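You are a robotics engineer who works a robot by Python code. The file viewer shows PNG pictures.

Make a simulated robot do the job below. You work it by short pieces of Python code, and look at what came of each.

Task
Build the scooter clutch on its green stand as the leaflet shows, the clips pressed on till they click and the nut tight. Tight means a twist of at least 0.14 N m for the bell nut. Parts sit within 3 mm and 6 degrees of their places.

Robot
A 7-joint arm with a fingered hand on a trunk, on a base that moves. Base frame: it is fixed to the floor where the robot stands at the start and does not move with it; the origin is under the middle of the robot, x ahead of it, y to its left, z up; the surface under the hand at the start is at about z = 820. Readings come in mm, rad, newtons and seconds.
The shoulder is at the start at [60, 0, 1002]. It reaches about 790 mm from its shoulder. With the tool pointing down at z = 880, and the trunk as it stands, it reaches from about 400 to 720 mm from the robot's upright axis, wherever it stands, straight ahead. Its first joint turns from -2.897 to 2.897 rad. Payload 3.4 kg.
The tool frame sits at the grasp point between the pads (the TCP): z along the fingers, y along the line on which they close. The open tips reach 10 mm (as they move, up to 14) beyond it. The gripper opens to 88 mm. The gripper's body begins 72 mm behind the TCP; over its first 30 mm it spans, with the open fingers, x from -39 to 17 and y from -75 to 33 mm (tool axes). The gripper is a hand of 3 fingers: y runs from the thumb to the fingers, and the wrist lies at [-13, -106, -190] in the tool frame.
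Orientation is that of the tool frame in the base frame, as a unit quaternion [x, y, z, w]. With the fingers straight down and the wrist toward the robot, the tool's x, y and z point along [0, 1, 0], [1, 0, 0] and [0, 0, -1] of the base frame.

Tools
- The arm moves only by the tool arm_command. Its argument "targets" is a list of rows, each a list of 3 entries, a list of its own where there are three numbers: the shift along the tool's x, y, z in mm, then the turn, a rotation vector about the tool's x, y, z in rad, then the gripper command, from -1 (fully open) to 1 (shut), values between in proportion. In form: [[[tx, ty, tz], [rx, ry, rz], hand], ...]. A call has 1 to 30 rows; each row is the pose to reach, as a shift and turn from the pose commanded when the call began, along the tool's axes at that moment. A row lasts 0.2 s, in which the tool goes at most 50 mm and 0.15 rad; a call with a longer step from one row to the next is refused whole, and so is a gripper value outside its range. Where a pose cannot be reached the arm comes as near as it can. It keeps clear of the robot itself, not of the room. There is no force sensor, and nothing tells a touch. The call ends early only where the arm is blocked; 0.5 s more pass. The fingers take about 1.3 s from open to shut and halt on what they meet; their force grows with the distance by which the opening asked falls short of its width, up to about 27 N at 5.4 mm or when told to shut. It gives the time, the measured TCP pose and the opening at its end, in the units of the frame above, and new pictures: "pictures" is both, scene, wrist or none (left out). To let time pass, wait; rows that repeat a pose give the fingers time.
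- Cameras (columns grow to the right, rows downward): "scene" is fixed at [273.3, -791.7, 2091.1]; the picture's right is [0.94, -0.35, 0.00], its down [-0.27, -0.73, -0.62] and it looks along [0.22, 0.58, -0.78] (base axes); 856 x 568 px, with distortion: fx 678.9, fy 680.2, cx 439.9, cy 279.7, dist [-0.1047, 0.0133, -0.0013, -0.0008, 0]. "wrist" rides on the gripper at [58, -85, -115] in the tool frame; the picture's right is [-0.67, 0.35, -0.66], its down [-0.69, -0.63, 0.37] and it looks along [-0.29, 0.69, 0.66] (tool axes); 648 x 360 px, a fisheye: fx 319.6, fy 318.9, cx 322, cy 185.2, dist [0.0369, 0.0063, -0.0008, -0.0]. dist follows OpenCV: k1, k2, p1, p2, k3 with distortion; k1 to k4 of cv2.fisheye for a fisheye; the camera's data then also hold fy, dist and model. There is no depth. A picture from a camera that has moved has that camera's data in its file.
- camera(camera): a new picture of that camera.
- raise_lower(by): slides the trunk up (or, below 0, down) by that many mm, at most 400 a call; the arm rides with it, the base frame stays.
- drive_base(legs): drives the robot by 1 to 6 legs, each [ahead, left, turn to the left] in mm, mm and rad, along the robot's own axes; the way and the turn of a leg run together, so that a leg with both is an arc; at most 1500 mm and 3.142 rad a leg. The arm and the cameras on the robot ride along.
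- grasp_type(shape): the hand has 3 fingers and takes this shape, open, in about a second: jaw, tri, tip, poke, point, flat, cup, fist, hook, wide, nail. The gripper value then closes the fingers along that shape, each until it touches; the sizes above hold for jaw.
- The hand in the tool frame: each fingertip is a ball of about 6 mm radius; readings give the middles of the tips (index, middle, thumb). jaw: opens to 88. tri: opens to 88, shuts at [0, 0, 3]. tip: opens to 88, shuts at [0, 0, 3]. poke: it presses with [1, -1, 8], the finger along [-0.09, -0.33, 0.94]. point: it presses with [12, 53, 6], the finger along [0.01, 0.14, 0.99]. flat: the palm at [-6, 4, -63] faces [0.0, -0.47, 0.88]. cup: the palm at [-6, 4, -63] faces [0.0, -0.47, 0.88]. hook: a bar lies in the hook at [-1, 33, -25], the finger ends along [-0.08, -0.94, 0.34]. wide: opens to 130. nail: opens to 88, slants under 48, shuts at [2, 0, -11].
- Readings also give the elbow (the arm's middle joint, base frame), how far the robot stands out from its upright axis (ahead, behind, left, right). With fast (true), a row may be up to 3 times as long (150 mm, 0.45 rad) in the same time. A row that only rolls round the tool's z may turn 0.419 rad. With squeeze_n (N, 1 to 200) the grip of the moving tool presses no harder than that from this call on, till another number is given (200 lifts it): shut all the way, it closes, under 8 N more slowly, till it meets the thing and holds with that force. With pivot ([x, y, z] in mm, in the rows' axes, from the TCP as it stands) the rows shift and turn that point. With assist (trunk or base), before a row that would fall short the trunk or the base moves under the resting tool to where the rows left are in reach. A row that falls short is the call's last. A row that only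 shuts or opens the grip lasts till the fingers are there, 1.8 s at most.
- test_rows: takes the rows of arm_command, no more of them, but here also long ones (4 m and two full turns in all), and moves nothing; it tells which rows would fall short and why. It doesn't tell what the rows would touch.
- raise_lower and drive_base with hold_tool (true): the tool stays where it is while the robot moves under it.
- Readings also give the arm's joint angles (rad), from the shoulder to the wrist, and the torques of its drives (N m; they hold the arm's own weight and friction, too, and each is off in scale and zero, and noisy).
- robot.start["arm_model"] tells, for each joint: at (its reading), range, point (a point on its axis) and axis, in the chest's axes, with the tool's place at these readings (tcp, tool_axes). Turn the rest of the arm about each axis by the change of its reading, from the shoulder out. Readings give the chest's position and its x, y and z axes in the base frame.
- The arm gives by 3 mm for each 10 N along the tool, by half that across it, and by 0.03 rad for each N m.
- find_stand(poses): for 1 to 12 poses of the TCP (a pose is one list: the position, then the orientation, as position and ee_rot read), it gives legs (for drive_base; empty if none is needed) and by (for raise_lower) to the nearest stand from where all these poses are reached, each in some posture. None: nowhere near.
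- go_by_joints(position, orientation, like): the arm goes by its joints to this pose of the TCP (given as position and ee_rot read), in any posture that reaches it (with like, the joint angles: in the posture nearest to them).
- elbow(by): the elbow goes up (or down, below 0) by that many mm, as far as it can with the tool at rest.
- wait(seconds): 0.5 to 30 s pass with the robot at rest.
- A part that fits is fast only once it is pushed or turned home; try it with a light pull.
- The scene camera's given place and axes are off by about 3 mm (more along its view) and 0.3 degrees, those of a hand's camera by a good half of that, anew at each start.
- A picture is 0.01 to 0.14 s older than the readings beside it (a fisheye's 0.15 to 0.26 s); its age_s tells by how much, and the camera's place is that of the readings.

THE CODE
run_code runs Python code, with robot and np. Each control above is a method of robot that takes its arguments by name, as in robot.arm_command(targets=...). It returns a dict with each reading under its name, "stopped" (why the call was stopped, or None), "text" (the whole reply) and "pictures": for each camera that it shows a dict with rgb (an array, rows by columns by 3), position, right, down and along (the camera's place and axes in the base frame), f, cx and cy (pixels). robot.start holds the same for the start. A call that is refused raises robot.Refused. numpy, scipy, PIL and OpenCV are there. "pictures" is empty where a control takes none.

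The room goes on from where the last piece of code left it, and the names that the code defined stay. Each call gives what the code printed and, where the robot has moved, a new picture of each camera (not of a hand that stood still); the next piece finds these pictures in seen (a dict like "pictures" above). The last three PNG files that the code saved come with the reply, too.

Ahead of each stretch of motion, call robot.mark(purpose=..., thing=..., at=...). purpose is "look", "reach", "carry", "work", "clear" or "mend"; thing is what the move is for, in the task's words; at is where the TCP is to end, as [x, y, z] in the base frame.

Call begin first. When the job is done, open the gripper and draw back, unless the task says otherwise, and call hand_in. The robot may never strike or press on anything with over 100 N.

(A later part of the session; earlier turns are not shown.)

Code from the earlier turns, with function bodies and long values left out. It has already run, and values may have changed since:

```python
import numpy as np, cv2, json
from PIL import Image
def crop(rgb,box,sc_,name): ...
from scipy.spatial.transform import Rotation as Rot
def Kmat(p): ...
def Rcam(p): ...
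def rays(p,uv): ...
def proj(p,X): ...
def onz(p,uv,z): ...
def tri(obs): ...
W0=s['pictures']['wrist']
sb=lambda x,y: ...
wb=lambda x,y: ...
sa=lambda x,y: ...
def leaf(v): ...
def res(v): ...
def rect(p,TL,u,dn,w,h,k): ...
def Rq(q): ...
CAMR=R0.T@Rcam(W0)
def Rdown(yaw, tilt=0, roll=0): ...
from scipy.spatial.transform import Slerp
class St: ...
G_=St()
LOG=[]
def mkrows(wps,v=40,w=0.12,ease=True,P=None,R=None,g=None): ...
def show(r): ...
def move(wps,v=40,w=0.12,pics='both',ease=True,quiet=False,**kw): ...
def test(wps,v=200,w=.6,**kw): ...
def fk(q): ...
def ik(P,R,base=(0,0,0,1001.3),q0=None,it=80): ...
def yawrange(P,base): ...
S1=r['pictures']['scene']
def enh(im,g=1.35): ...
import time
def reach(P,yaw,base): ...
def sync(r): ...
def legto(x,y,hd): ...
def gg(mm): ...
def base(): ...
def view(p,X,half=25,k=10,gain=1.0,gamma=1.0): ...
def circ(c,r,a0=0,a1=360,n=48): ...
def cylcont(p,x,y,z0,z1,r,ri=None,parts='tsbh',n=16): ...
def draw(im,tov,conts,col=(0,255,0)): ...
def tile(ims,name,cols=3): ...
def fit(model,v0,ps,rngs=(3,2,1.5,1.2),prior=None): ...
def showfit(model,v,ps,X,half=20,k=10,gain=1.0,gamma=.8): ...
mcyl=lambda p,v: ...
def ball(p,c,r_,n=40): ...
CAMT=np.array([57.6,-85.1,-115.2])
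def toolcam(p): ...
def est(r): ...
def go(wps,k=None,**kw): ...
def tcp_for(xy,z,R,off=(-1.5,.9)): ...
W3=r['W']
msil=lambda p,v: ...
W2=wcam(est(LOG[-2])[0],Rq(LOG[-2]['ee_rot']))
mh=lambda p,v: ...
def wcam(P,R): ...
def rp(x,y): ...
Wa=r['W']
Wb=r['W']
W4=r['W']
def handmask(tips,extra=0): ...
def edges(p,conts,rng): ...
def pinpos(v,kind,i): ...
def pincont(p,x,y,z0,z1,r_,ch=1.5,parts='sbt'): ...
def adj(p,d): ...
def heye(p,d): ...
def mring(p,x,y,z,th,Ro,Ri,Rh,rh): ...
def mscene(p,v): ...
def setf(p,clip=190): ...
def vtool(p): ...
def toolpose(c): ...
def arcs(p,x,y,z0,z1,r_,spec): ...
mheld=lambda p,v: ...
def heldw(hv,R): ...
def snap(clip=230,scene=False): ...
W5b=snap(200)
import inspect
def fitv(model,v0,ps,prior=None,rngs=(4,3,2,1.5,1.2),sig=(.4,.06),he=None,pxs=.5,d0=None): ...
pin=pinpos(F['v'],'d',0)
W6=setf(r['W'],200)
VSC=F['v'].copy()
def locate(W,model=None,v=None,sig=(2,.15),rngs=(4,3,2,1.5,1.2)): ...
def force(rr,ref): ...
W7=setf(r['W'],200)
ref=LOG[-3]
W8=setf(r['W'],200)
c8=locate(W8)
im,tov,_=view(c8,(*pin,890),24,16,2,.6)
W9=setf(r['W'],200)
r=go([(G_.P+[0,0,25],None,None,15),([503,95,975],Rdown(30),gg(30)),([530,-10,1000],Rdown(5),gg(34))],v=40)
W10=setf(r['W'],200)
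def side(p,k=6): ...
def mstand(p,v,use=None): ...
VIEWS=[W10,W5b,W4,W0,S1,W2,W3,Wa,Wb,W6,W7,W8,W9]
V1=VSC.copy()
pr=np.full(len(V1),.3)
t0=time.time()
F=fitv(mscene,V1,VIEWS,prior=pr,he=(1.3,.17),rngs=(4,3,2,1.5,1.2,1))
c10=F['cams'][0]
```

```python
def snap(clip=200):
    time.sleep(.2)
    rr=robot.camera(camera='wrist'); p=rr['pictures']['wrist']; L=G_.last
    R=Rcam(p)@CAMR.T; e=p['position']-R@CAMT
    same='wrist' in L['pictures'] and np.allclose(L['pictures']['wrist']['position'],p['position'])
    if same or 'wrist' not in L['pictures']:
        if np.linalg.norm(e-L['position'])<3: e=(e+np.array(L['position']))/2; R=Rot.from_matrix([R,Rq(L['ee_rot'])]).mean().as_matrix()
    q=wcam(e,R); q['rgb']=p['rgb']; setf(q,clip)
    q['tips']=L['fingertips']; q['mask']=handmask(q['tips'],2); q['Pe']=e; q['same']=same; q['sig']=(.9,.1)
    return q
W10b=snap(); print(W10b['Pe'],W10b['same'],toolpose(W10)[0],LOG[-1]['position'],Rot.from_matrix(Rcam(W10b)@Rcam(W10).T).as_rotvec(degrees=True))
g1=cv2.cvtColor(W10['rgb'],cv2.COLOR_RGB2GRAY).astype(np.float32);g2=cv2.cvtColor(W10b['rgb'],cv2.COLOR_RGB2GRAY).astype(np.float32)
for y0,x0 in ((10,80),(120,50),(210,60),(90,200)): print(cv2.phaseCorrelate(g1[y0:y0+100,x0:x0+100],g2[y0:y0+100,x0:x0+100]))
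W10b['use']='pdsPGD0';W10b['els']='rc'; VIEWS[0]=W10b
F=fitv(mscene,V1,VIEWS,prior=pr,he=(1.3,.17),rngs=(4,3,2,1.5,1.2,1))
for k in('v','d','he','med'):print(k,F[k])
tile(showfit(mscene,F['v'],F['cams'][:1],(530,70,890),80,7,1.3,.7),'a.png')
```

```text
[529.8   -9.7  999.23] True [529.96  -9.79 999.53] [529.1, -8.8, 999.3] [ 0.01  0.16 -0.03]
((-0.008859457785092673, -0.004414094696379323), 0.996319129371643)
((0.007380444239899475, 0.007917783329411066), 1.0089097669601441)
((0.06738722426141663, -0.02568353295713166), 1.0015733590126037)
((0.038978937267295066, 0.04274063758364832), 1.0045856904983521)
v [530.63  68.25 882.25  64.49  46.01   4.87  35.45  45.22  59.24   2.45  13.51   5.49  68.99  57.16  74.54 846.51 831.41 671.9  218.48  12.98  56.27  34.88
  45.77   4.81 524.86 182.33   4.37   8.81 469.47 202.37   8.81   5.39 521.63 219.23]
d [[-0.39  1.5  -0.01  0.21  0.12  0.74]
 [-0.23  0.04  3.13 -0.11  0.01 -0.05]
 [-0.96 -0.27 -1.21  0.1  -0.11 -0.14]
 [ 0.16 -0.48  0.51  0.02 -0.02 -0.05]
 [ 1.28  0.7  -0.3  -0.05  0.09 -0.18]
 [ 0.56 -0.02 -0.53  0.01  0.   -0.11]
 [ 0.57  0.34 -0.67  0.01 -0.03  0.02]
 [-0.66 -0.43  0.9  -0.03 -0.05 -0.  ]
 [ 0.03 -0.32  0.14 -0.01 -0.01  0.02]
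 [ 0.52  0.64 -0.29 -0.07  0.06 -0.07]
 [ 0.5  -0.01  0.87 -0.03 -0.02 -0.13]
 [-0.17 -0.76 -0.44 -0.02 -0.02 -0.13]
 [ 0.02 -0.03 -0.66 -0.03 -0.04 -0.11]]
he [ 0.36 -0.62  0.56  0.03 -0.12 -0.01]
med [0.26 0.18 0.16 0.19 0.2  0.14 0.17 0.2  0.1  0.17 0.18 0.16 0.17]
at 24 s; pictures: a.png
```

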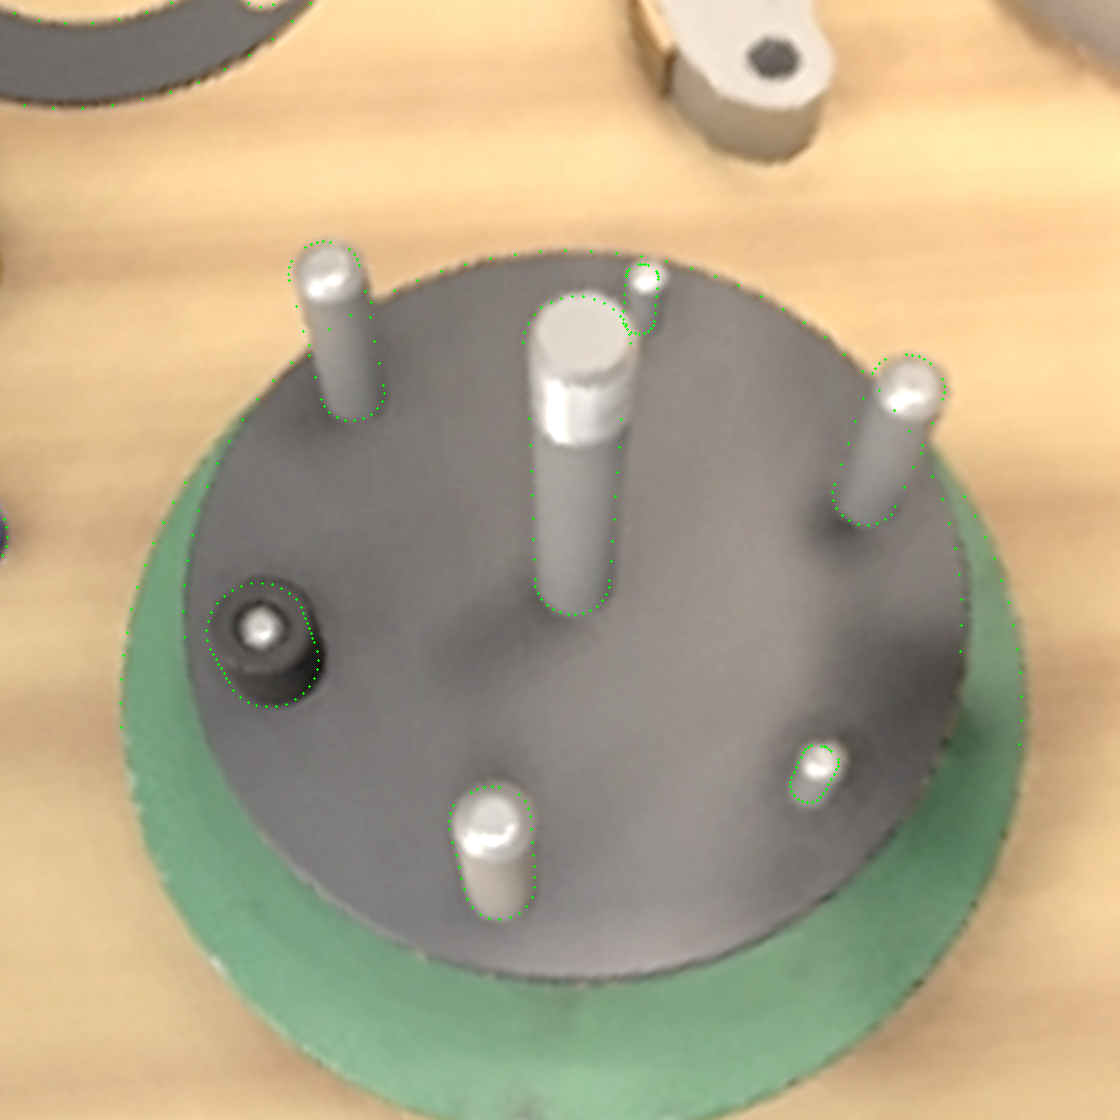

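```python
for p in VIEWS:
    if p is not S1: p['sig']=(1.2,.5)
F=fitv(mscene,F['v'],VIEWS,prior=pr,he=(1.3,.17),rngs=(5,4,3,2,1.5,1.2,1))
for k in('v','d','he','med'):print(k,F[k])
tile(showfit(mscene,F['v'],F['cams'][:1],(530,70,890),80,6,1.3,.7)+showfit(mscene,F['v'],F['cams'][:1],(620,200,835),120,4,1.,.7),'a.png')
```

```text
v [530.52  67.92 882.68  64.32  46.08   4.9   35.43  44.96  58.87   2.62  13.63   5.58  69.15  57.28  74.55 847.21 832.68 671.31 217.53  12.89  56.08  34.82
  45.67   4.83 524.57 181.83   4.26   8.81 469.35 201.96   8.7    5.37 521.41 218.57]
d [[-0.76  1.89 -1.39  0.15 -0.04  0.84]
 [-0.3   0.22  3.26 -0.18  0.   -0.13]
 [-1.06 -0.3  -1.32  0.07 -0.14 -0.21]
 [ 0.65 -0.55  0.72  0.01  0.1  -0.05]
 [ 2.61  1.39 -1.12 -0.04  0.14 -0.19]
 [ 0.68 -0.16 -0.71 -0.01 -0.02 -0.23]
 [ 0.25 -0.05 -1.19 -0.05 -0.33 -0.01]
 [-0.85 -0.55  0.36 -0.2  -0.38 -0.07]
 [ 0.19 -0.56  0.1  -0.14 -0.12 -0.  ]
 [ 0.55  0.73 -0.12 -0.11  0.08 -0.16]
 [ 0.51  0.1   1.01 -0.07 -0.02 -0.23]
 [-0.15 -0.68 -0.31 -0.04 -0.01 -0.23]
 [ 0.04  0.05 -0.55 -0.06 -0.03 -0.21]]
he [ 0.6  -0.86  0.17 -0.04 -0.12  0.08]
med [0.17 0.18 0.16 0.17 0.2  0.14 0.15 0.15 0.09 0.16 0.17 0.17 0.18]
at 24 s; pictures: a.png
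```

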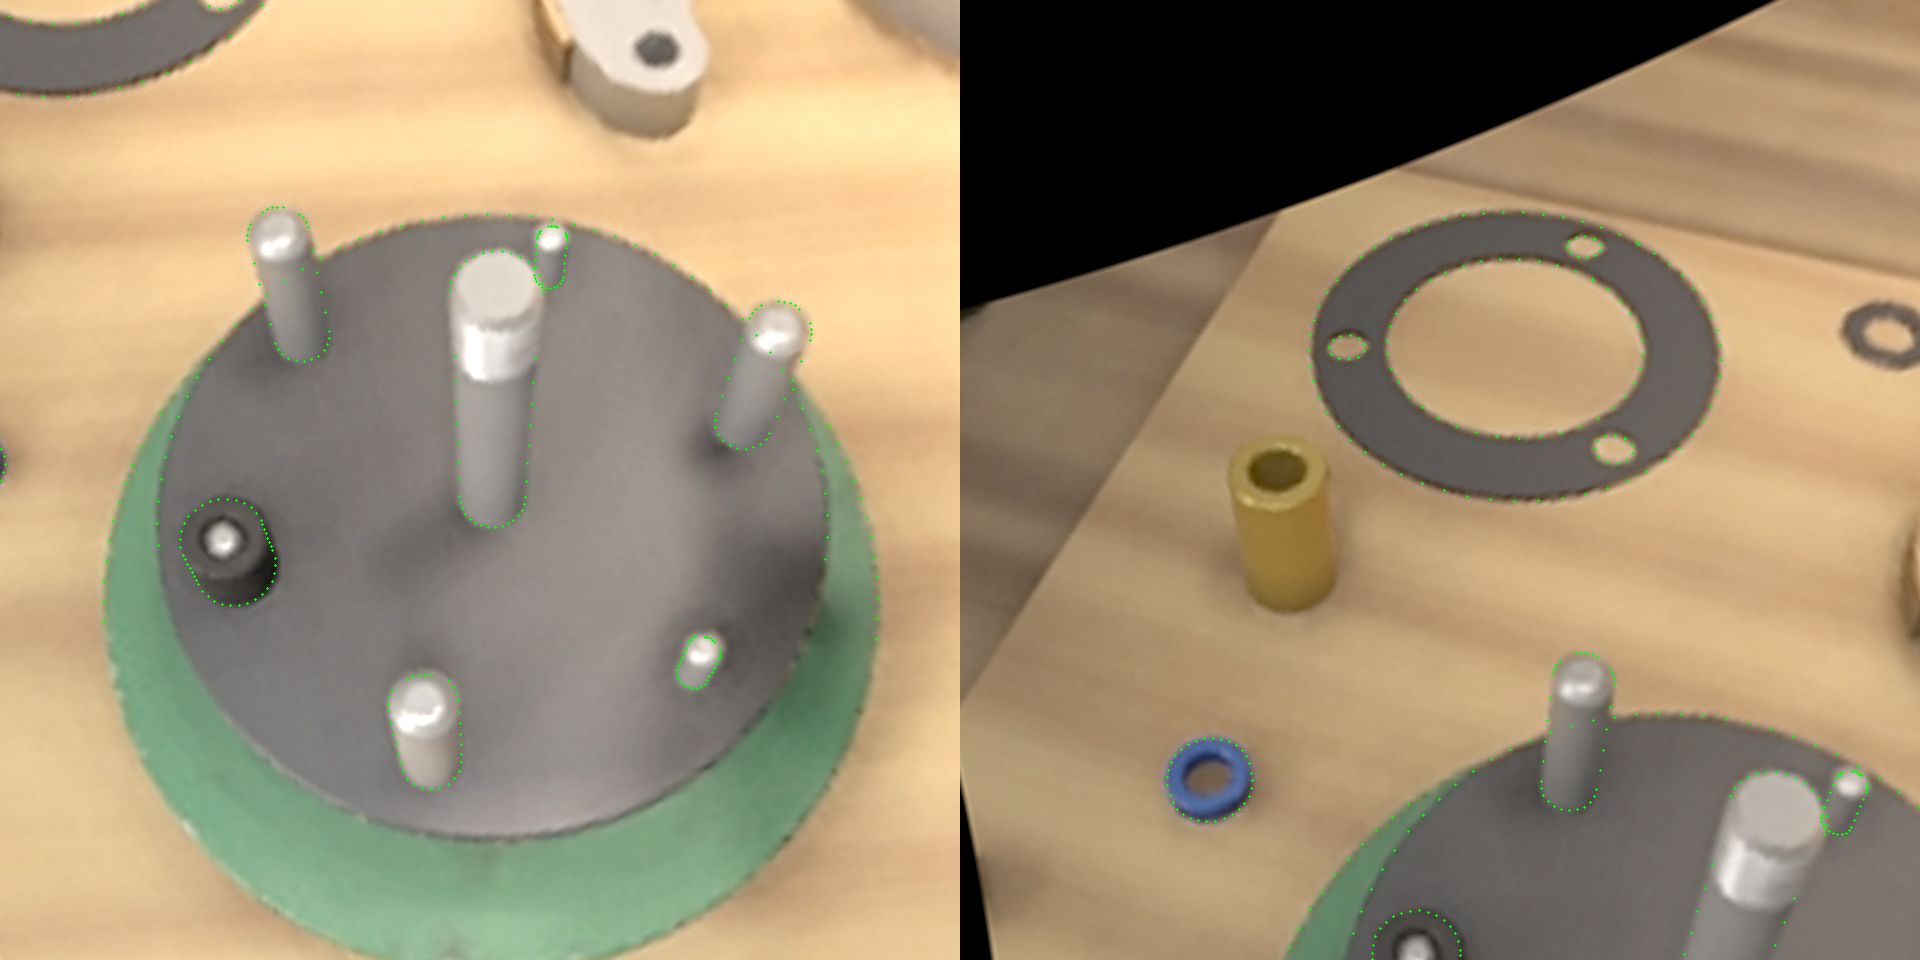

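```python
rw=robot.wait(seconds=.5); print(rw['clock'],rw['position'],rw['ee_rot'],LOG[-1]['position'],LOG[-1]['ee_rot'])
p=robot.camera(camera='wrist')['pictures']['wrist']; print(p['position'],p['age_s'],LOG[-1]['pictures']['wrist']['position'],LOG[-1]['pictures']['wrist']['age_s'])
g2=cv2.cvtColor(p['rgb'],cv2.COLOR_RGB2GRAY).astype(np.float32)
for y0,x0 in ((10,80),(120,50),(210,60),(90,200)): print(cv2.phaseCorrelate(g1[y0:y0+100,x0:x0+100],g2[y0:y0+100,x0:x0+100]))
```

```text
25.0 [529.1, -8.5, 999.3] [0.674, 0.738, -0.003, -0.002] [529.1, -8.8, 999.3] [0.675, 0.738, -0.003, -0.002]
[ 441.6   39.9 1114.9] 0.214 [ 441.7   39.4 1115.1] 0.204
((-5.952360478945735, -2.9963669831841173), 0.7198605974197387)
((-6.111454668139608, -1.463228705890124), 0.7594456010818481)
((-5.5847174430254825, -1.788849335142558), 0.688241388130188)
((-5.077928006926996, -3.6337660648868635), 0.8811841178894043)
at 25 s; pictures: scene, wrist
```

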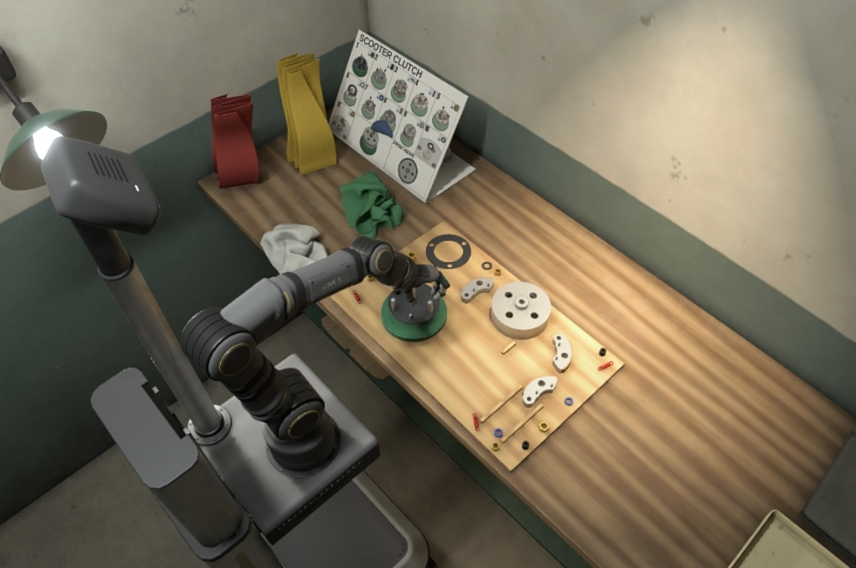

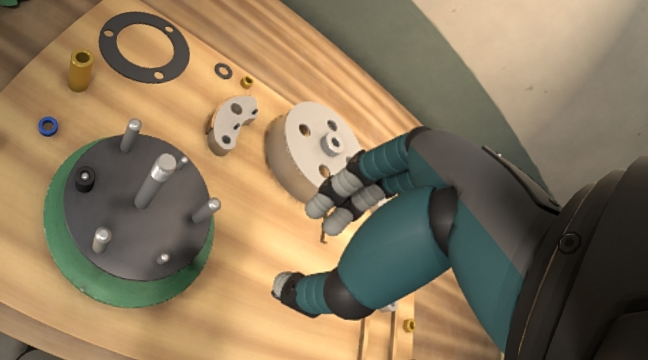

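```python
rw['pictures']={'wrist':p}; G_.last=rw
W11=snap(); W11['use']='pdsPGD0';W11['els']='rc'
for p_ in (W10b,W5b,W4,W2,W3,Wa): p_['sig']=(3,.8)
for p_ in (W11,W0,Wb,W9): p_['sig']=(.6,.1)
for p_ in (W6,W7,W8): p_['sig']=(.8,.1)
VIEWS=[W11]+VIEWS
F=fitv(mscene,F['v'],VIEWS,prior=pr,he=(1.3,.17),rngs=(5,4,3,2,1.5,1.2,1))
for k in('v','sd','d','he','med'):print(k,F[k])
F0=fitv(mscene,F['v'],VIEWS,prior=pr,rngs=(4,3,2,1.5,1.2,1))
for k in('v','d'):print(k,F0[k])
```

```text
v [530.12  68.37 883.17  64.41  45.99   4.89  35.42  44.81  58.84   2.66  13.76   5.58  69.06  57.25  74.43 847.86 832.98 670.87 218.12  12.92  56.05  34.81
  45.67   4.86 524.21 182.25   4.24   8.81 469.03 202.38   8.56   5.37 521.03 218.92]
sd [0.78 0.79 1.1  0.12 0.08 0.02 0.1  0.08 0.07 0.03 0.11 0.04 0.19 0.1  0.21 1.22 1.14 0.95 0.99 0.15 0.1  0.07 0.1  0.05 0.81 0.82 0.17 0.05 0.8  0.79 0.25
 0.03 0.84 0.84]
d [[ 0.44  0.15 -0.63 -0.   -0.05 -0.02]
 [-1.3   2.22 -1.63  0.18 -0.13  0.99]
 [-0.59  0.26  3.46 -0.13  0.02  0.02]
 [-1.4  -0.37 -1.36  0.15 -0.16 -0.05]
 [ 0.06 -0.02  0.23  0.03  0.03  0.08]
 [ 2.54  2.12 -1.42 -0.04  0.13 -0.16]
 [ 0.15 -0.24 -1.24  0.08 -0.1  -0.1 ]
 [-0.82  0.18 -2.12 -0.03 -0.67  0.06]
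 [-1.66 -0.58 -0.07 -0.05 -0.62 -0.01]
 [-0.09 -0.37  0.42 -0.03 -0.04  0.02]
 [ 0.24  0.67 -0.05 -0.04  0.08  0.01]
 [ 0.22  0.04  1.1  -0.01 -0.01 -0.06]
 [-0.45 -0.7  -0.17  0.01 -0.01 -0.06]
 [-0.24  0.02 -0.38 -0.   -0.02 -0.04]]
he [ 0.73 -0.66 -0.05 -0.   -0.15  0.16]
med [0.19 0.16 0.18 0.18 0.16 0.2  0.13 0.14 0.15 0.1  0.16 0.18 0.17 0.17]
v [531.    68.62 882.9   64.56  45.99   4.89  35.47  45.02  58.91   2.59  13.82   5.53  69.1   57.25  74.48 847.66 832.51 671.73 219.07  12.96  56.17  34.88
  45.73   4.85 524.95 182.75   4.24   8.84 469.58 202.71   8.76   5.38 521.67 219.47]
d [[ 0.59  0.49 -0.61 -0.08 -0.05 -0.04]
 [ 2.24 -3.03 -1.29  1.01  0.52  1.15]
 [-0.75  0.29  3.49 -0.2  -0.03  0.  ]
 [-1.55 -0.35 -1.28  0.07 -0.21 -0.07]
 [ 0.23 -0.22  0.19 -0.04  0.01  0.05]
 [ 3.27  0.91 -1.25 -0.03  0.06 -0.06]
 [-0.17 -0.3  -1.21  0.04 -0.16 -0.09]
 [-1.18  0.35 -2.13 -0.08 -0.7   0.1 ]
 [-1.99 -0.3  -0.06 -0.13 -0.62  0.02]
 [-0.38 -0.25  0.45 -0.03 -0.04  0.03]
 [ 0.14  0.63 -0.04 -0.09  0.04  0.  ]
 [ 0.11  0.01  1.13 -0.06 -0.05 -0.06]
 [-0.58 -0.7  -0.16 -0.05 -0.05 -0.07]
 [-0.37  0.03 -0.37 -0.06 -0.06 -0.05]]
at 25 s; pictures: none, as the robot has not moved
```

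```python
VSC=F0['v'].copy(); VS=VSC[:16].copy(); ZB=832.6; ZP=VS[2]; dS=F0['d'][5]; SC=F0['cams'][5]; W0c=F0['cams'][4]; W11c=F0['cams'][0]
def mkrows(wps,v=40,w=0.12,ease=True,P=None,R=None,g=None):
    P=G_.P if P is None else P; R=G_.R if R is None else R; g=G_.g if g is None else g
    Ps=[P];Rs=[R];gs=[g];T=[0]
    for wp in wps:
        p,r_,gq=(list(wp)+[None]*3)[:3]
        vv=wp[3] if len(wp)>3 else v
        p=Ps[-1] if p is None else np.array(p,float); r_=Rs[-1] if r_ is None else r_; gq=gs[-1] if gq is None else gq
        n=max(np.linalg.norm(p-Ps[-1])/vv,Rot.from_matrix(Rs[-1].T@r_).magnitude()/w,1e-3)
        Ps.append(p);Rs.append(r_);gs.append(gq);T.append(T[-1]+n)
    T=np.array(T); tot=T[-1]
    if ease and tot>1.2:
        n=int(np.ceil(max(tot-1.15,0))); st=np.r_[.5,np.ones(n),.5,.15]
        if ease=='settle': st=np.r_[st,0]
    else:
        n=max(1,int(np.ceil(tot-1e-6))); st=np.ones(n)
        if ease=='settle': st=np.r_[st,0]
    ts=np.minimum(np.cumsum(st)/st.sum()*tot,tot)
    sl=Slerp(T,Rot.from_matrix(Rs)); Ps=np.array(Ps); rows=[]
    for t in ts:
        p=np.array([np.interp(t,T,Ps[:,i]) for i in range(3)]); r_=sl(t).as_matrix()
        rows.append([(R.T@(p-P)).round(3).tolist(),Rot.from_matrix(R.T@r_).as_rotvec().round(5).tolist(),float(np.clip(np.interp(t,T,gs),-1,1))])
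    return rows,Ps[-1],Rs[-1],gs[-1]
def go(wps,k=None,ease='settle',**kw):
    P0_=G_.P.copy()
    r=move(wps,quiet=True,ease=ease,**kw)
    e,d=est(r); L=np.linalg.norm(G_.P-P0_)
    if k is None: k=.7 if L>60 else .4
    R=Rq(r['ee_rot']); re=Rot.from_matrix(R@G_.R.T).as_rotvec()
    print('t %.1f'%r['clock'],'aim',G_.P,'est-aim',e-G_.P,'rerr',np.degrees(re),'gap',r['finger_gap'],r['stopped'])
    print('   tips',r['fingertips'],'q',r['joint angles'],'tau',r['joint torques'])
    G_.P=G_.P+k*(e-G_.P); G_.R=Rot.from_rotvec(re*k).as_matrix()@G_.R
    r['P']=G_.P.copy(); r['R']=G_.R.copy()
    if 'wrist' in r['pictures']:
        p=r['pictures']['wrist']
        q=wcam(e,Rot.from_matrix([R,Rcam(p)@CAMR.T]).mean().as_matrix()); q['rgb']=p['rgb']; setf(q,200)
        q['mask']=handmask(r['fingertips'],2); q['sig']=(.8,.12); r['W']=q
    if 'scene' in r['pictures']: r['S']=adj(r['pictures']['scene'],dS)
    return r
PT={'d2':(802,941,7),'d3':(1110,568,7),'b1':(183,270,4.5),'b2':(691,248,4.5),'b3':(683,946,4.5),'c1':(283,271,2),'c2':(975,765,2),'c3':(693,890,2),'washer':(647,222,1),'nut':(875,866,5),'sleeve':(346,178,42),
's1':(127,347,3),'s2':(603,848,3),'s3':(1122,623,3),'sh1p':(566,340,14),'sh1b':(618,292,14),'sh2p':(934,511,14),'sh2b':(958,581,14),'sh3p':(816,755,14),'sh3b':(866,692,14),'bell':(787,366,50)}
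PX={k:onz(SC,[sb(a,b)],ZB+h_)[0] for k,(a,b,h_) in PT.items()}
for k in PX: print(k,PX[k])
print(force(LOG[-1],LOG[-1]))
for y in (-26,-10,-41): print(y,reach(np.r_[PX['d2'][:2],845],y,base()),reach(np.r_[PX['d3'][:2],845],y,base()),reach(np.r_[pinpos(VS,'d',1),897],y,base()))
```

```text
d2 [ 633.53 -313.01  839.6 ]
d3 [ 882.59 -173.81  839.6 ]
b1 [469.84 203.69 837.1 ]
b2 [757.67 114.31 837.1 ]
b3 [ 577.8 -293.5  837.1]
c1 [525.52 184.29 834.6 ]
c2 [ 760.47 -253.33  834.6 ]
c3 [ 595.06 -266.26  834.6 ]
washer [742.2  144.51 833.6 ]
nut [ 685.78 -288.08  837.6 ]
sleeve [574.01 206.73 874.6 ]
s1 [423.18 161.62 835.6 ]
s2 [ 561.17 -229.09  835.6 ]
s3 [ 873.76 -205.18  835.6 ]
sh1p [659.71  70.15 846.6 ]
sh1b [701.05  92.05 846.6 ]
sh2p [ 805.73 -109.93  846.6 ]
sh2b [ 797.75 -155.19  846.6 ]
sh3p [ 681.41 -223.91  846.6 ]
sh3b [ 721.61 -199.43  846.6 ]
bell [756.76 -14.4  882.6 ]
[0. 0. 0.]
-26 (array([ 0.33,  0.31, -0.47,  2.14,  0.7 ,  0.11, -0.57]), np.float64(0.004954541941738752)) (array([ 0.19,  1.2 , -0.52,  0.65,  0.2 ,  0.77,  0.49]), np.float64(0.02947331276831805)) (array([ 1.15, -0.46,  1.47,  2.29, -0.24,  0.67,  1.39]), np.float64(0.0021073233204567995))
-10 (array([ 0.91,  0.29,  0.06,  2.11,  0.94,  0.2 , -1.18]), np.float64(0.007954045662716848)) (array([ 0.29,  1.13, -0.32,  0.74,  0.25,  0.66,  0.08]), np.float64(0.007933364143987967)) (array([ 0.96, -0.41,  1.26,  2.39, -0.25,  0.48,  1.12]), np.float64(0.0017058477702473027))
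-41 (array([-0.21,  0.48, -0.99,  2.12,  0.62,  0.18, -0.08]), np.float64(0.010802466700986403)) (array([ 0.24,  1.4 , -0.65,  0.25,  0.17,  1.07,  0.85]), np.float64(1.8544533856101058)) (array([ 1.32, -0.51,  1.64,  2.18, -0.17,  0.84,  1.57]), np.float64(0.0009845322877535395))
at 25 s; pictures: none, as the robot has not moved
```

```python
Rg=Rdown(-24); D=PX['d2'][:2]
wps=[([600,-200,950],Rdown(-12),gg(34)),(tcp_for(D,895,Rg),Rg,gg(34)),(tcp_for(D,873,Rg),Rg,gg(32),22)]
t=test(wps); print(t)
if t.startswith('every'):
    r=go(wps,v=45); Wp=r['W']
    v,e=fit(msil,[*D,ZB,14,6.7],[Wp],rngs=(4,3,2,1.5,1.2),prior=[0,0,50,.05,.05]);print(v,e)
    tile(showfit(msil,v,[Wp],(*D,840),30,10),'a.png')
```

```text
every row is in reach
fingertips at the last pose, as now bent (base frame): [[657.0, -317.0, 869.0], [652.0, -329.0, 869.0], [612.0, -302.0, 870.0]]
t 27.6 aim [ 633.32 -311.28  873.  ] est-aim [ 0.26 -1.69 -0.31] rerr [ 0.32 -0.07  0.08] gap 33.1 None
   tips [[4.8, 22.5, 3.2], [-9.7, 22.6, 3.4], [0.3, -22.2, 2.1]] q [0.471, 0.222, -0.344, 2.114, 0.314, 0.185, -0.253] tau [-0.66, -9.22, -1.06, -4.17, 0.02, -0.36, 0.05]
[ 632.79 -314.03  832.6    14.55    6.82] 0.02762521342601687
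at 28 s; pictures: scene, wrist, a.png
```

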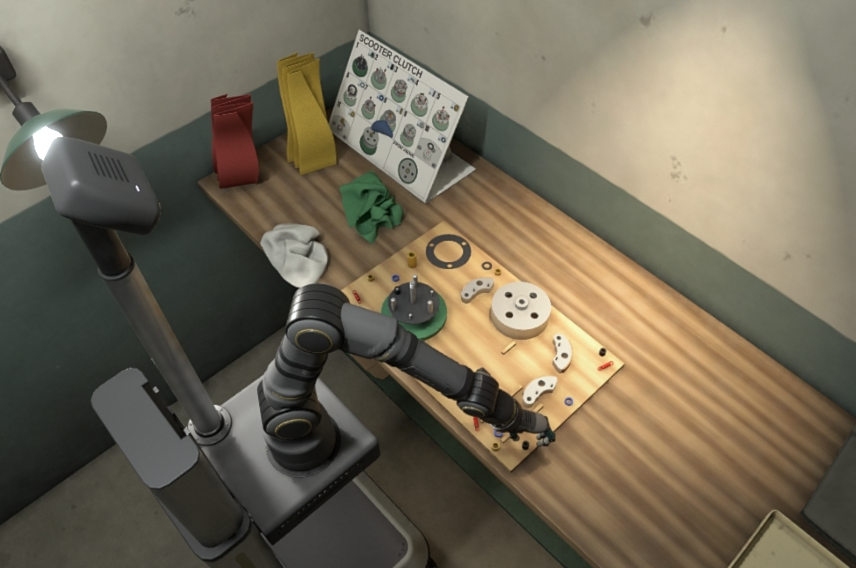

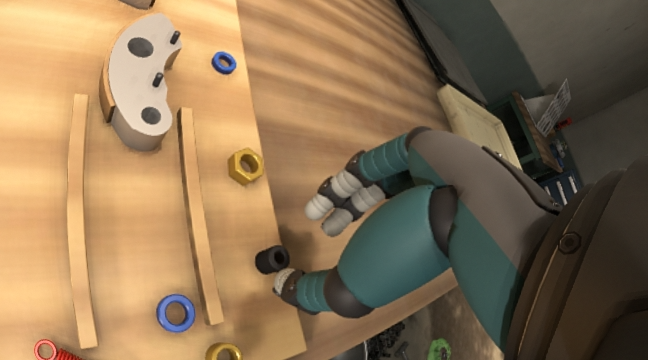

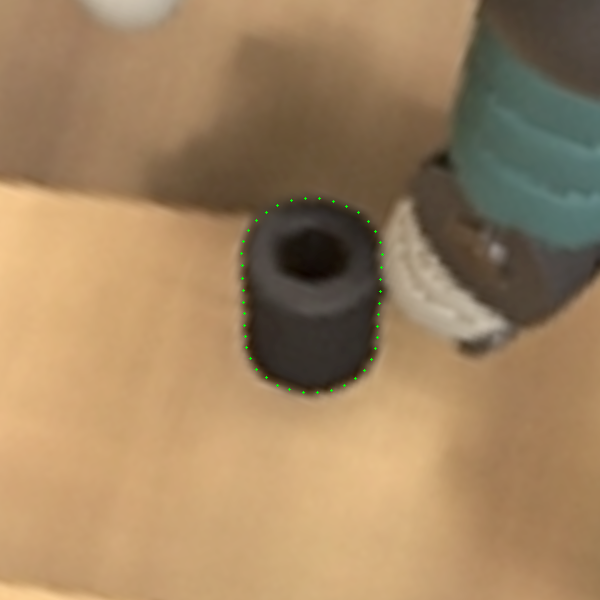

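```python
D=v[:2]; OFF=(-2.2,1.6); W_d2=Wp
r=go([(tcp_for(D,844.8,Rg,OFF),Rg,gg(26))],v=16,pics='wrist'); Wa2=r['W']
r=go([(None,None,1)],squeeze_n=12,ease=False,pics='wrist'); Wb2=r['W']
zb=ZB-(toolpose(Wa2)[0][2]+toolpose(Wb2)[0][2])/2
qa=vtool(Wa2); va,e=fit(msil,[1.6,-2.2,zb,14,6.7],[qa],prior=[0,0,50,.05,.05]);print(va,e)
q=vtool(Wb2); hv,e=fit(mheld,[va[0],va[1],zb],[q],rngs=(2,1.5,1.2,1),prior=[0,0,50]);print(hv,e)
tile(showfit(msil,va,[qa],(0,-1,-6),18,14,1.6,.6)+showfit(mheld,hv,[q],(0,-1,-6),18,14,1.6,.6),'a.png')
```

```text
t 29.0 aim [ 632.23 -311.37  844.8 ] est-aim [ 0.91 -0.04 -0.24] rerr [-0.22  0.13  0.08] gap 26.7 None
   tips [[5.3, 18.3, 3.1], [-9.2, 19.5, 3.4], [0.5, -19.0, 2.3]] q [0.555, 0.284, -0.244, 2.135, 0.374, 0.093, -0.309] tau [-0.03, -9.79, -0.62, -3.9, 0.11, -0.4, -0.06]
t 30.4 aim [ 632.59 -311.38  844.7 ] est-aim [ 0.4   0.08 -0.15] rerr [-0.13  0.08  0.05] gap 8.4 None
   tips [[5.6, 7.5, 3.7], [-8.8, 7.8, 3.2], [1.2, -12.0, 1.9]] q [0.555, 0.284, -0.243, 2.135, 0.374, 0.093, -0.311] tau [-0.26, -8.89, -0.88, -4.12, 0.05, -0.36, -0.02]
[  0.18  -2.82 -11.96  16.4    5.53] 0.28077101781259084
[ -0.38  -3.68 -11.96] 0.177493708367057
at 30 s; pictures: scene, wrist, a.png
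```

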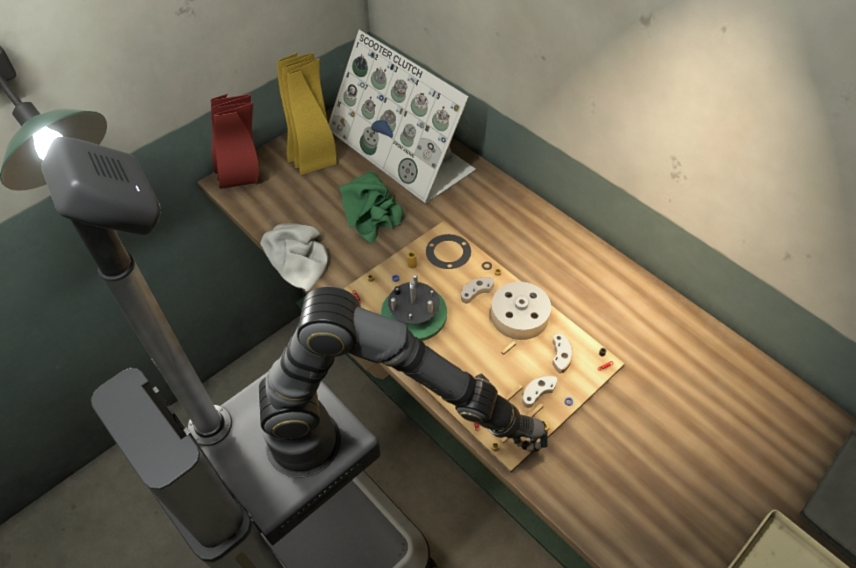

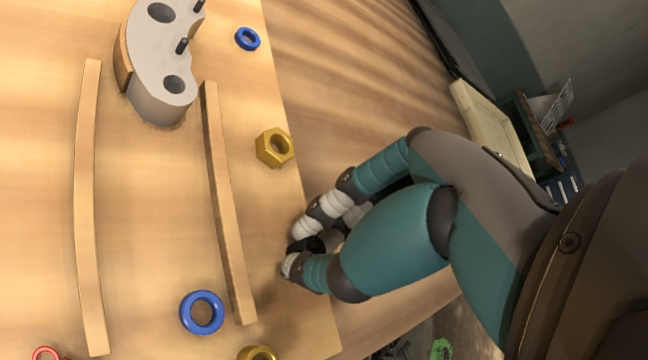

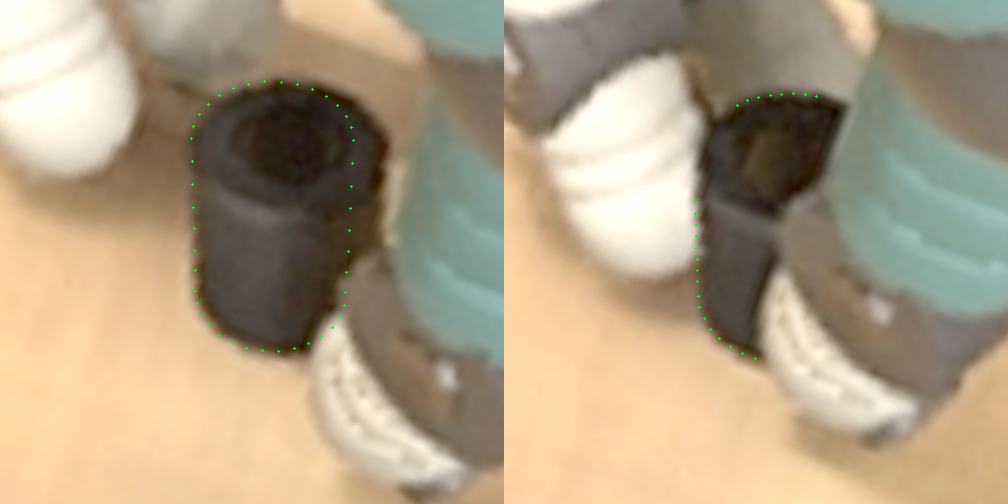

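```python
pin=pinpos(VS,'d',1); tgt=np.r_[pin,ZP+13.8+7]-heldw(hv,Rg)
robot.mark(purpose='carry',thing='second damper',at=(tgt-[0,0,21]).round(1).tolist())
wps=[(G_.P+[0,0,25],None,None,20),([605,-230,930],None,None),(tgt+[6,-30,38],None,None),(tgt+[0,0,22],None,None,30),(tgt,Rg,None,16)]
r=go(wps,v=45); W=r['W']; W['use']='pdsPGD0';W['skip']='';W['els']='rcs'; ref=r
def measure(W,mheld,hv,pin,ztop,sig=(1.5,.3),half=22):
    c=locate(W,sig=sig); Pe,Re=toolpose(c); q=vtool(W); hv,e=fit(mheld,hv,[q],rngs=(2,1.5,1.2,1),prior=[0,0,50]+[.05]*(len(hv)-3))
    hp=Pe+heldw(hv,Re); print('hv',hv,e,'held',hp,'pin',pin,'move',pin-hp[:2],'gap',hp[2]-ztop)
    tile(showfit(mscene,VSC,[c],(*(pin+VS[:2])/2,ztop),65,6,1.3,.7)+showfit(mheld,hv,[q],(0,-1,-12),half,390/half,1.6,.6),'a.png')
    return c,hv,pin-hp[:2],hp[2]-ztop
c,hv,dxy,gap=measure(W,mheld,hv,pin,ZP+13.8)
```

```text
t 33.7 aim [512.73  31.55 915.66] est-aim [ 0.51  1.05 -0.06] rerr [ 0.06 -0.1  -0.08] gap 7.5 None
   tips [[5.6, 7.5, 3.7], [-8.8, 7.8, 3.2], [1.2, -12.0, 1.9]] q [-0.384, -0.058, 0.063, 2.265, -0.819, 0.897, 1.784] tau [-0.05, -5.54, -0.62, -4.45, -0.33, -0.07, 0.05]
locate d [-0.16  1.47  1.96 -0.31  0.05  0.02] med [0.27] TCP [513.01  33.48 917.98]
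hv [  1.45  -4.46 -11.96] 0.3029776680339517 held [512.53  28.75 906.05] pin [510.89  28.35] move [-1.64 -0.4 ] gap 9.349192000156563
at 34 s; pictures: scene, wrist, a.png
```

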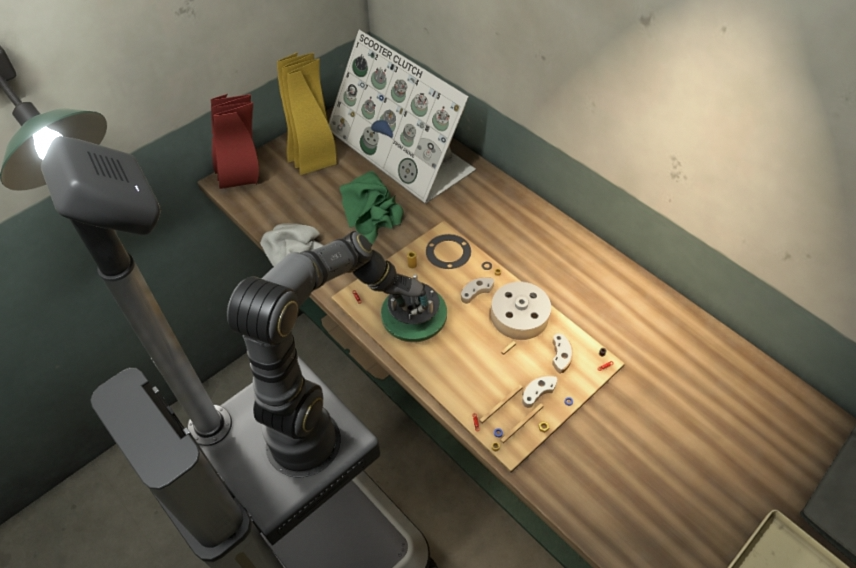

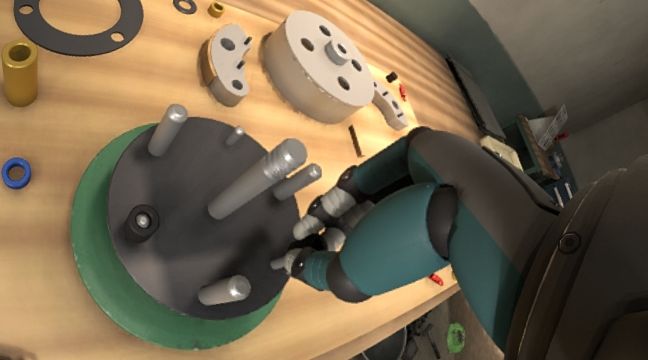

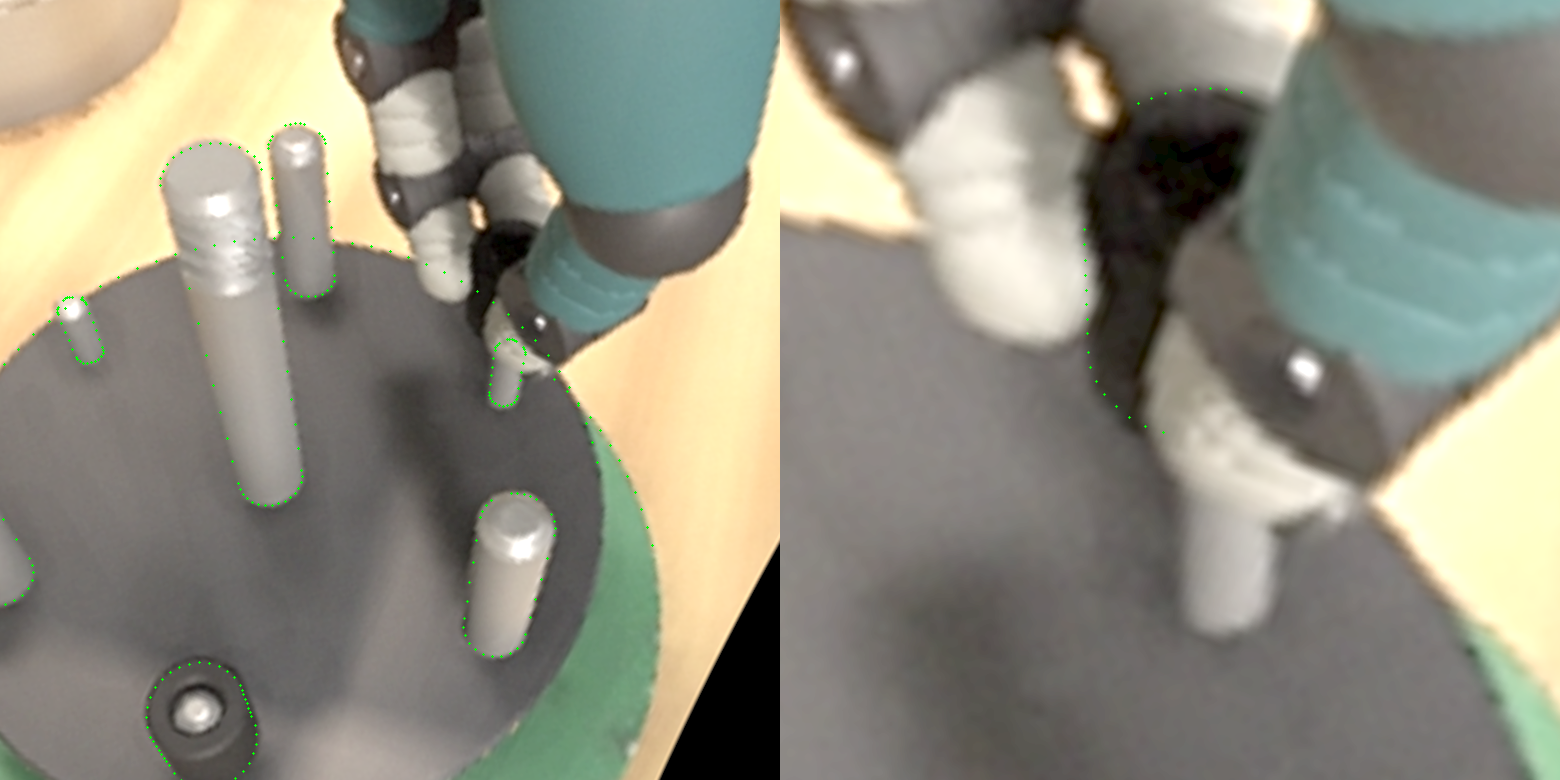

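```python
W12=W; W12['sig']=(1,.15)
VIEWS=[W12,W11,W5b,W4,W0,S1,W2,Wb,W6,W8,W9]
pr[9]=3
F=fitv(mscene,VSC,VIEWS,prior=pr,he=(1.3,.17),rngs=(4,3,2,1.5,1.2,1))
for k in('v','d','he','med'):print(k,F[k])
F0=fitv(mscene,VSC,VIEWS,prior=pr,rngs=(4,3,2,1.5,1.2,1))
for k in('v','d','med'):print(k,F0[k])
tile([view(vtool(p),(0,-1,-6),16,19,2.2,.6)[0] for p in (Wa2,Wb2,W12)],'a.png')
tile(showfit(mscene,F0['v'],F0['cams'][:1],(530,68,900),75,8,1.3,.7),'b.png')
```

```text
v [530.44  68.38 882.94  64.44  46.04   4.91  35.4   44.88  58.88   2.56  13.93   5.6   69.26  57.35  74.3  848.38 832.87 671.32 218.33  12.97  56.11  34.86
  45.72   4.86 524.43 182.34   4.22   8.84 469.2  202.45   8.56   5.37 521.37 219.1 ]
d [[-0.51  0.72  1.93 -0.23 -0.05  0.04]
 [ 0.53  0.16 -0.62  0.01 -0.04 -0.02]
 [-0.57  0.29  3.31 -0.12  0.02  0.01]
 [-1.43 -0.31 -1.48  0.14 -0.16 -0.06]
 [ 0.02 -0.17  0.37  0.05  0.03  0.07]
 [ 2.14  1.03 -1.07 -0.02  0.1  -0.15]
 [ 0.25 -0.35 -0.86  0.12 -0.04 -0.11]
 [-0.07 -0.29  0.34 -0.03 -0.03  0.01]
 [ 0.28  0.71 -0.19 -0.04  0.08 -0.  ]
 [-0.39 -0.65 -0.32  0.01 -0.   -0.07]
 [-0.18  0.06 -0.54  0.   -0.01 -0.05]]
he [ 0.65 -0.68 -0.04 -0.04 -0.17  0.14]
med [0.21 0.2  0.19 0.17 0.16 0.2  0.14 0.11 0.17 0.17 0.17]
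v [531.16  68.48 882.72  64.57  46.02   4.91  35.45  44.89  58.87   2.56  13.93   5.59  69.33  57.36  74.38 848.09 832.46 671.96 218.96  13.04  56.17  34.89
  45.76   4.87 525.01 182.64   4.26   8.84 469.64 202.63   8.76   5.37 521.89 219.44]
d [[-0.15  1.37  1.93 -0.32  0.03  0.03]
 [ 0.7   0.38 -0.73 -0.08 -0.06 -0.04]
 [-0.79  0.21  3.39 -0.2  -0.06 -0.01]
 [-1.61 -0.47 -1.4   0.08 -0.24 -0.07]
 [ 0.28 -0.34  0.26 -0.04  0.    0.05]
 [ 3.11  0.58 -1.09 -0.02  0.05 -0.06]
 [-0.12 -0.4  -0.88  0.05 -0.14 -0.12]
 [-0.35 -0.31  0.44 -0.03 -0.03  0.02]
 [ 0.13  0.54 -0.11 -0.09  0.02 -0.01]
 [-0.58 -0.78 -0.24 -0.05 -0.06 -0.08]
 [-0.37 -0.07 -0.47 -0.05 -0.08 -0.06]]
med [0.22 0.19 0.19 0.17 0.16 0.2  0.13 0.12 0.17 0.16 0.17]
at 34 s; pictures: a.png, b.png
```

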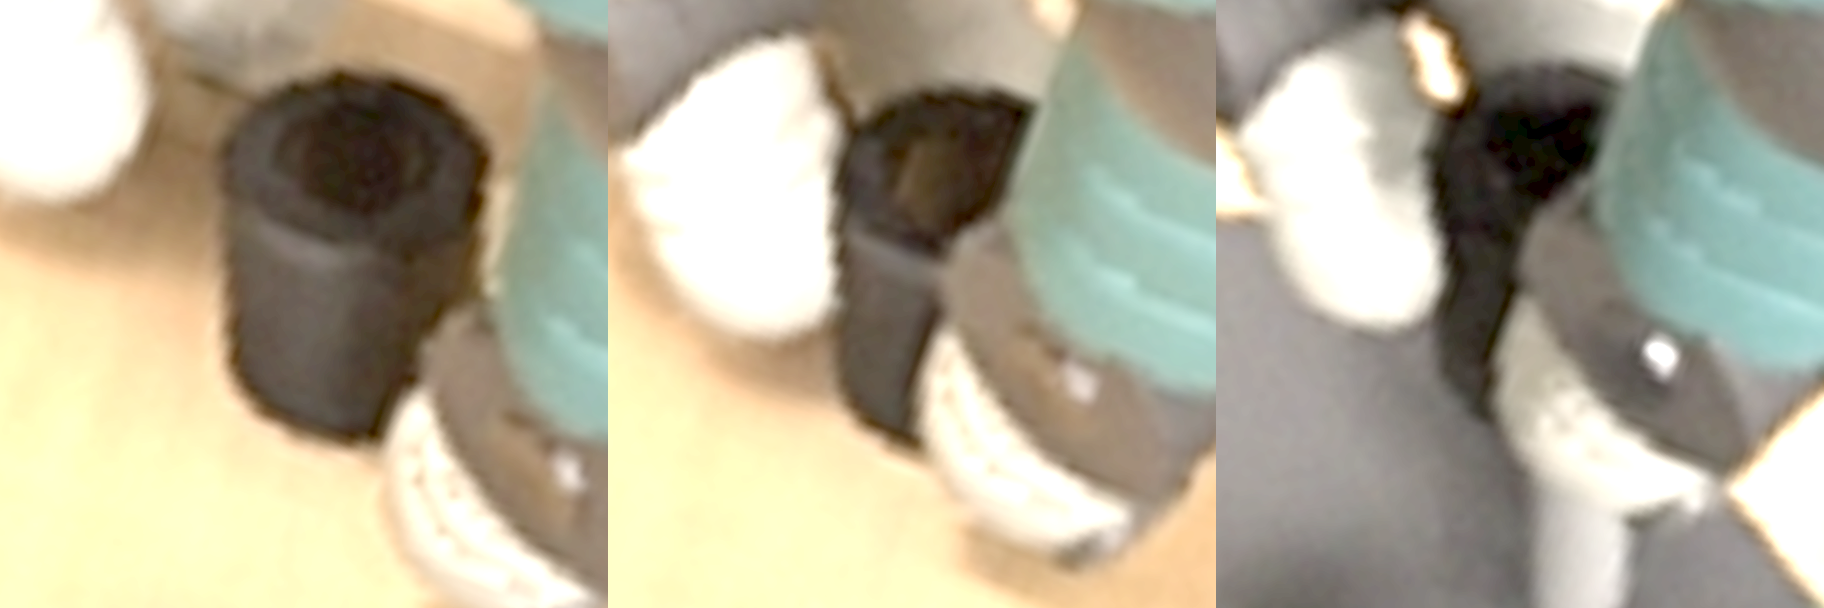

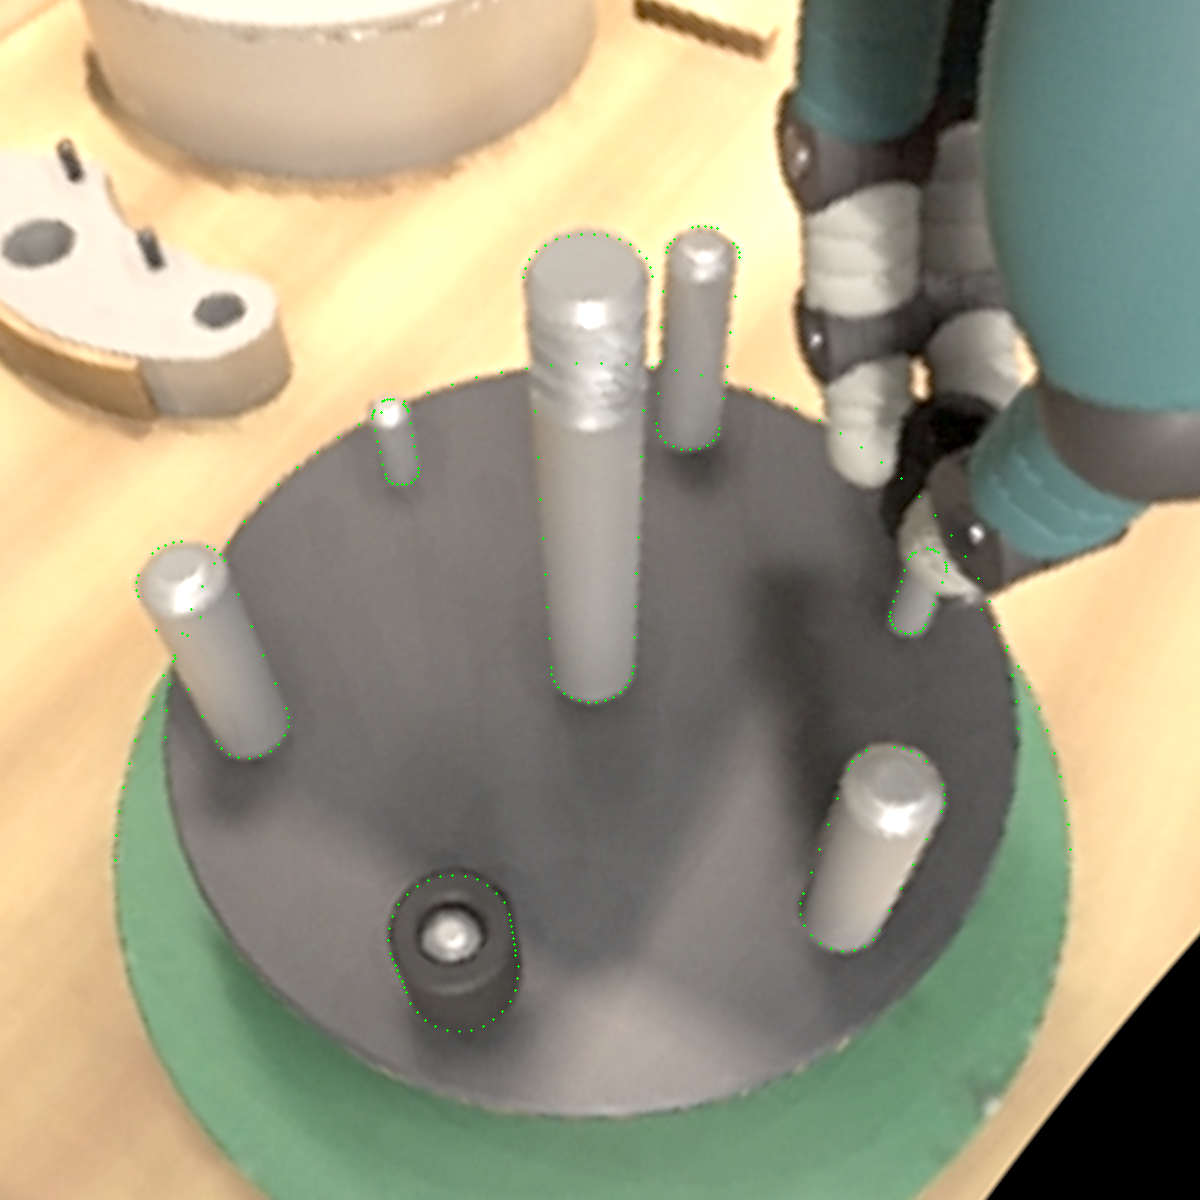

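```python
VSC=F0['v'].copy(); VS=VSC[:16].copy(); ZP=VS[2]; ZB=VSC[16]; dS=F0['d'][5]; SC=F0['cams'][5]; W0c=F0['cams'][4]
def shoeholes(v):  # x,y of pivot hole, direction to big hole
    a=np.radians(v[2]); return np.array(v[:2]),np.array(v[:2])+45*np.array([np.cos(a),np.sin(a)])
def mright(p,v):
    e=p['els2']; c=[]
    if 'a' in e: c+=cylcont(p,v[0],v[1],ZB,ZB+4.3,8.85,parts='tb')
    if 'b' in e: c+=cylcont(p,v[2],v[3],ZB,ZB+4.3,8.85,parts='tb')
    if 'd' in e: c+=cylcont(p,v[4],v[5],ZB,ZB+14.2,6.8)
    if 's' in e: c+=[circ((v[6],v[7],ZB+v[10]),v[11],0,359,20),circ((v[8],v[9],ZB+v[10]),v[12],0,359,20)]
    return c
SC['els2']='abds';W0c['els2']='bs';W_d2['els2']='abds';Wa2['els2']='abds';Wb2['els2']='abs'
for p in (W_d2,Wa2,Wb2): p['sig']=(2,.2)
W0c['sig']=(.3,.05)
v0=np.r_[PX['c3'][:2],PX['c2'][:2],D,PX['sh3p'][:2],PX['sh3b'][:2],15,5.3,7.7]
SCf=dict(SC); 
def fitv2(model,v0,ps,**kw):
    return fitv(model,v0,ps,**kw)
src=inspect.getsource(fitv) if False else None
FR=fitv(mright,v0,[W_d2,Wa2,Wb2,SC,W0c],prior=np.full(13,.5),rngs=(5,4,3,2,1.5,1.2,1))
for k in('v','sd','d','med'):print(k,FR[k])
print([toolpose(c)[0] for c in FR['cams'][:3]])
tile(showfit(mright,FR['v'],FR['cams'][:2],(680,-255,840),110,4.2),'a.png')
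print(len(LOG[-1].get('rows',[])),LOG[-1]['clock']-LOG[-2]['clock'],len(mkrows(wps,45,.12,'settle',P=LOG[-2]['P'],R=LOG[-2]['R'])[0]))
```

```text
v [ 595.97 -265.41  760.46 -254.09  632.72 -313.67  680.38 -225.53  720.28 -201.45   16.97    5.18    7.67]
sd [0.56 0.54 0.58 0.52 0.55 0.55 0.57 0.5  0.63 0.51 0.39 0.04 0.05]
d [[-0.23  0.06  0.22  0.12  0.04  0.08]
 [ 0.86  1.74  0.31  0.09 -0.    0.05]
 [ 0.25  1.66  1.01  0.    0.09  0.1 ]
 [-0.4  -0.38  0.6   0.08  0.06 -0.18]
 [ 0.02 -0.    0.07 -0.01 -0.03 -0.  ]]
med [0.14 0.13 0.16 0.25 0.15]
[array([ 633.39, -312.57,  872.69]), array([ 634.07, -309.43,  844.73]), array([ 633.21, -309.54,  845.48])]
0 3.3000000000000043 15
at 34 s; pictures: a.png
```

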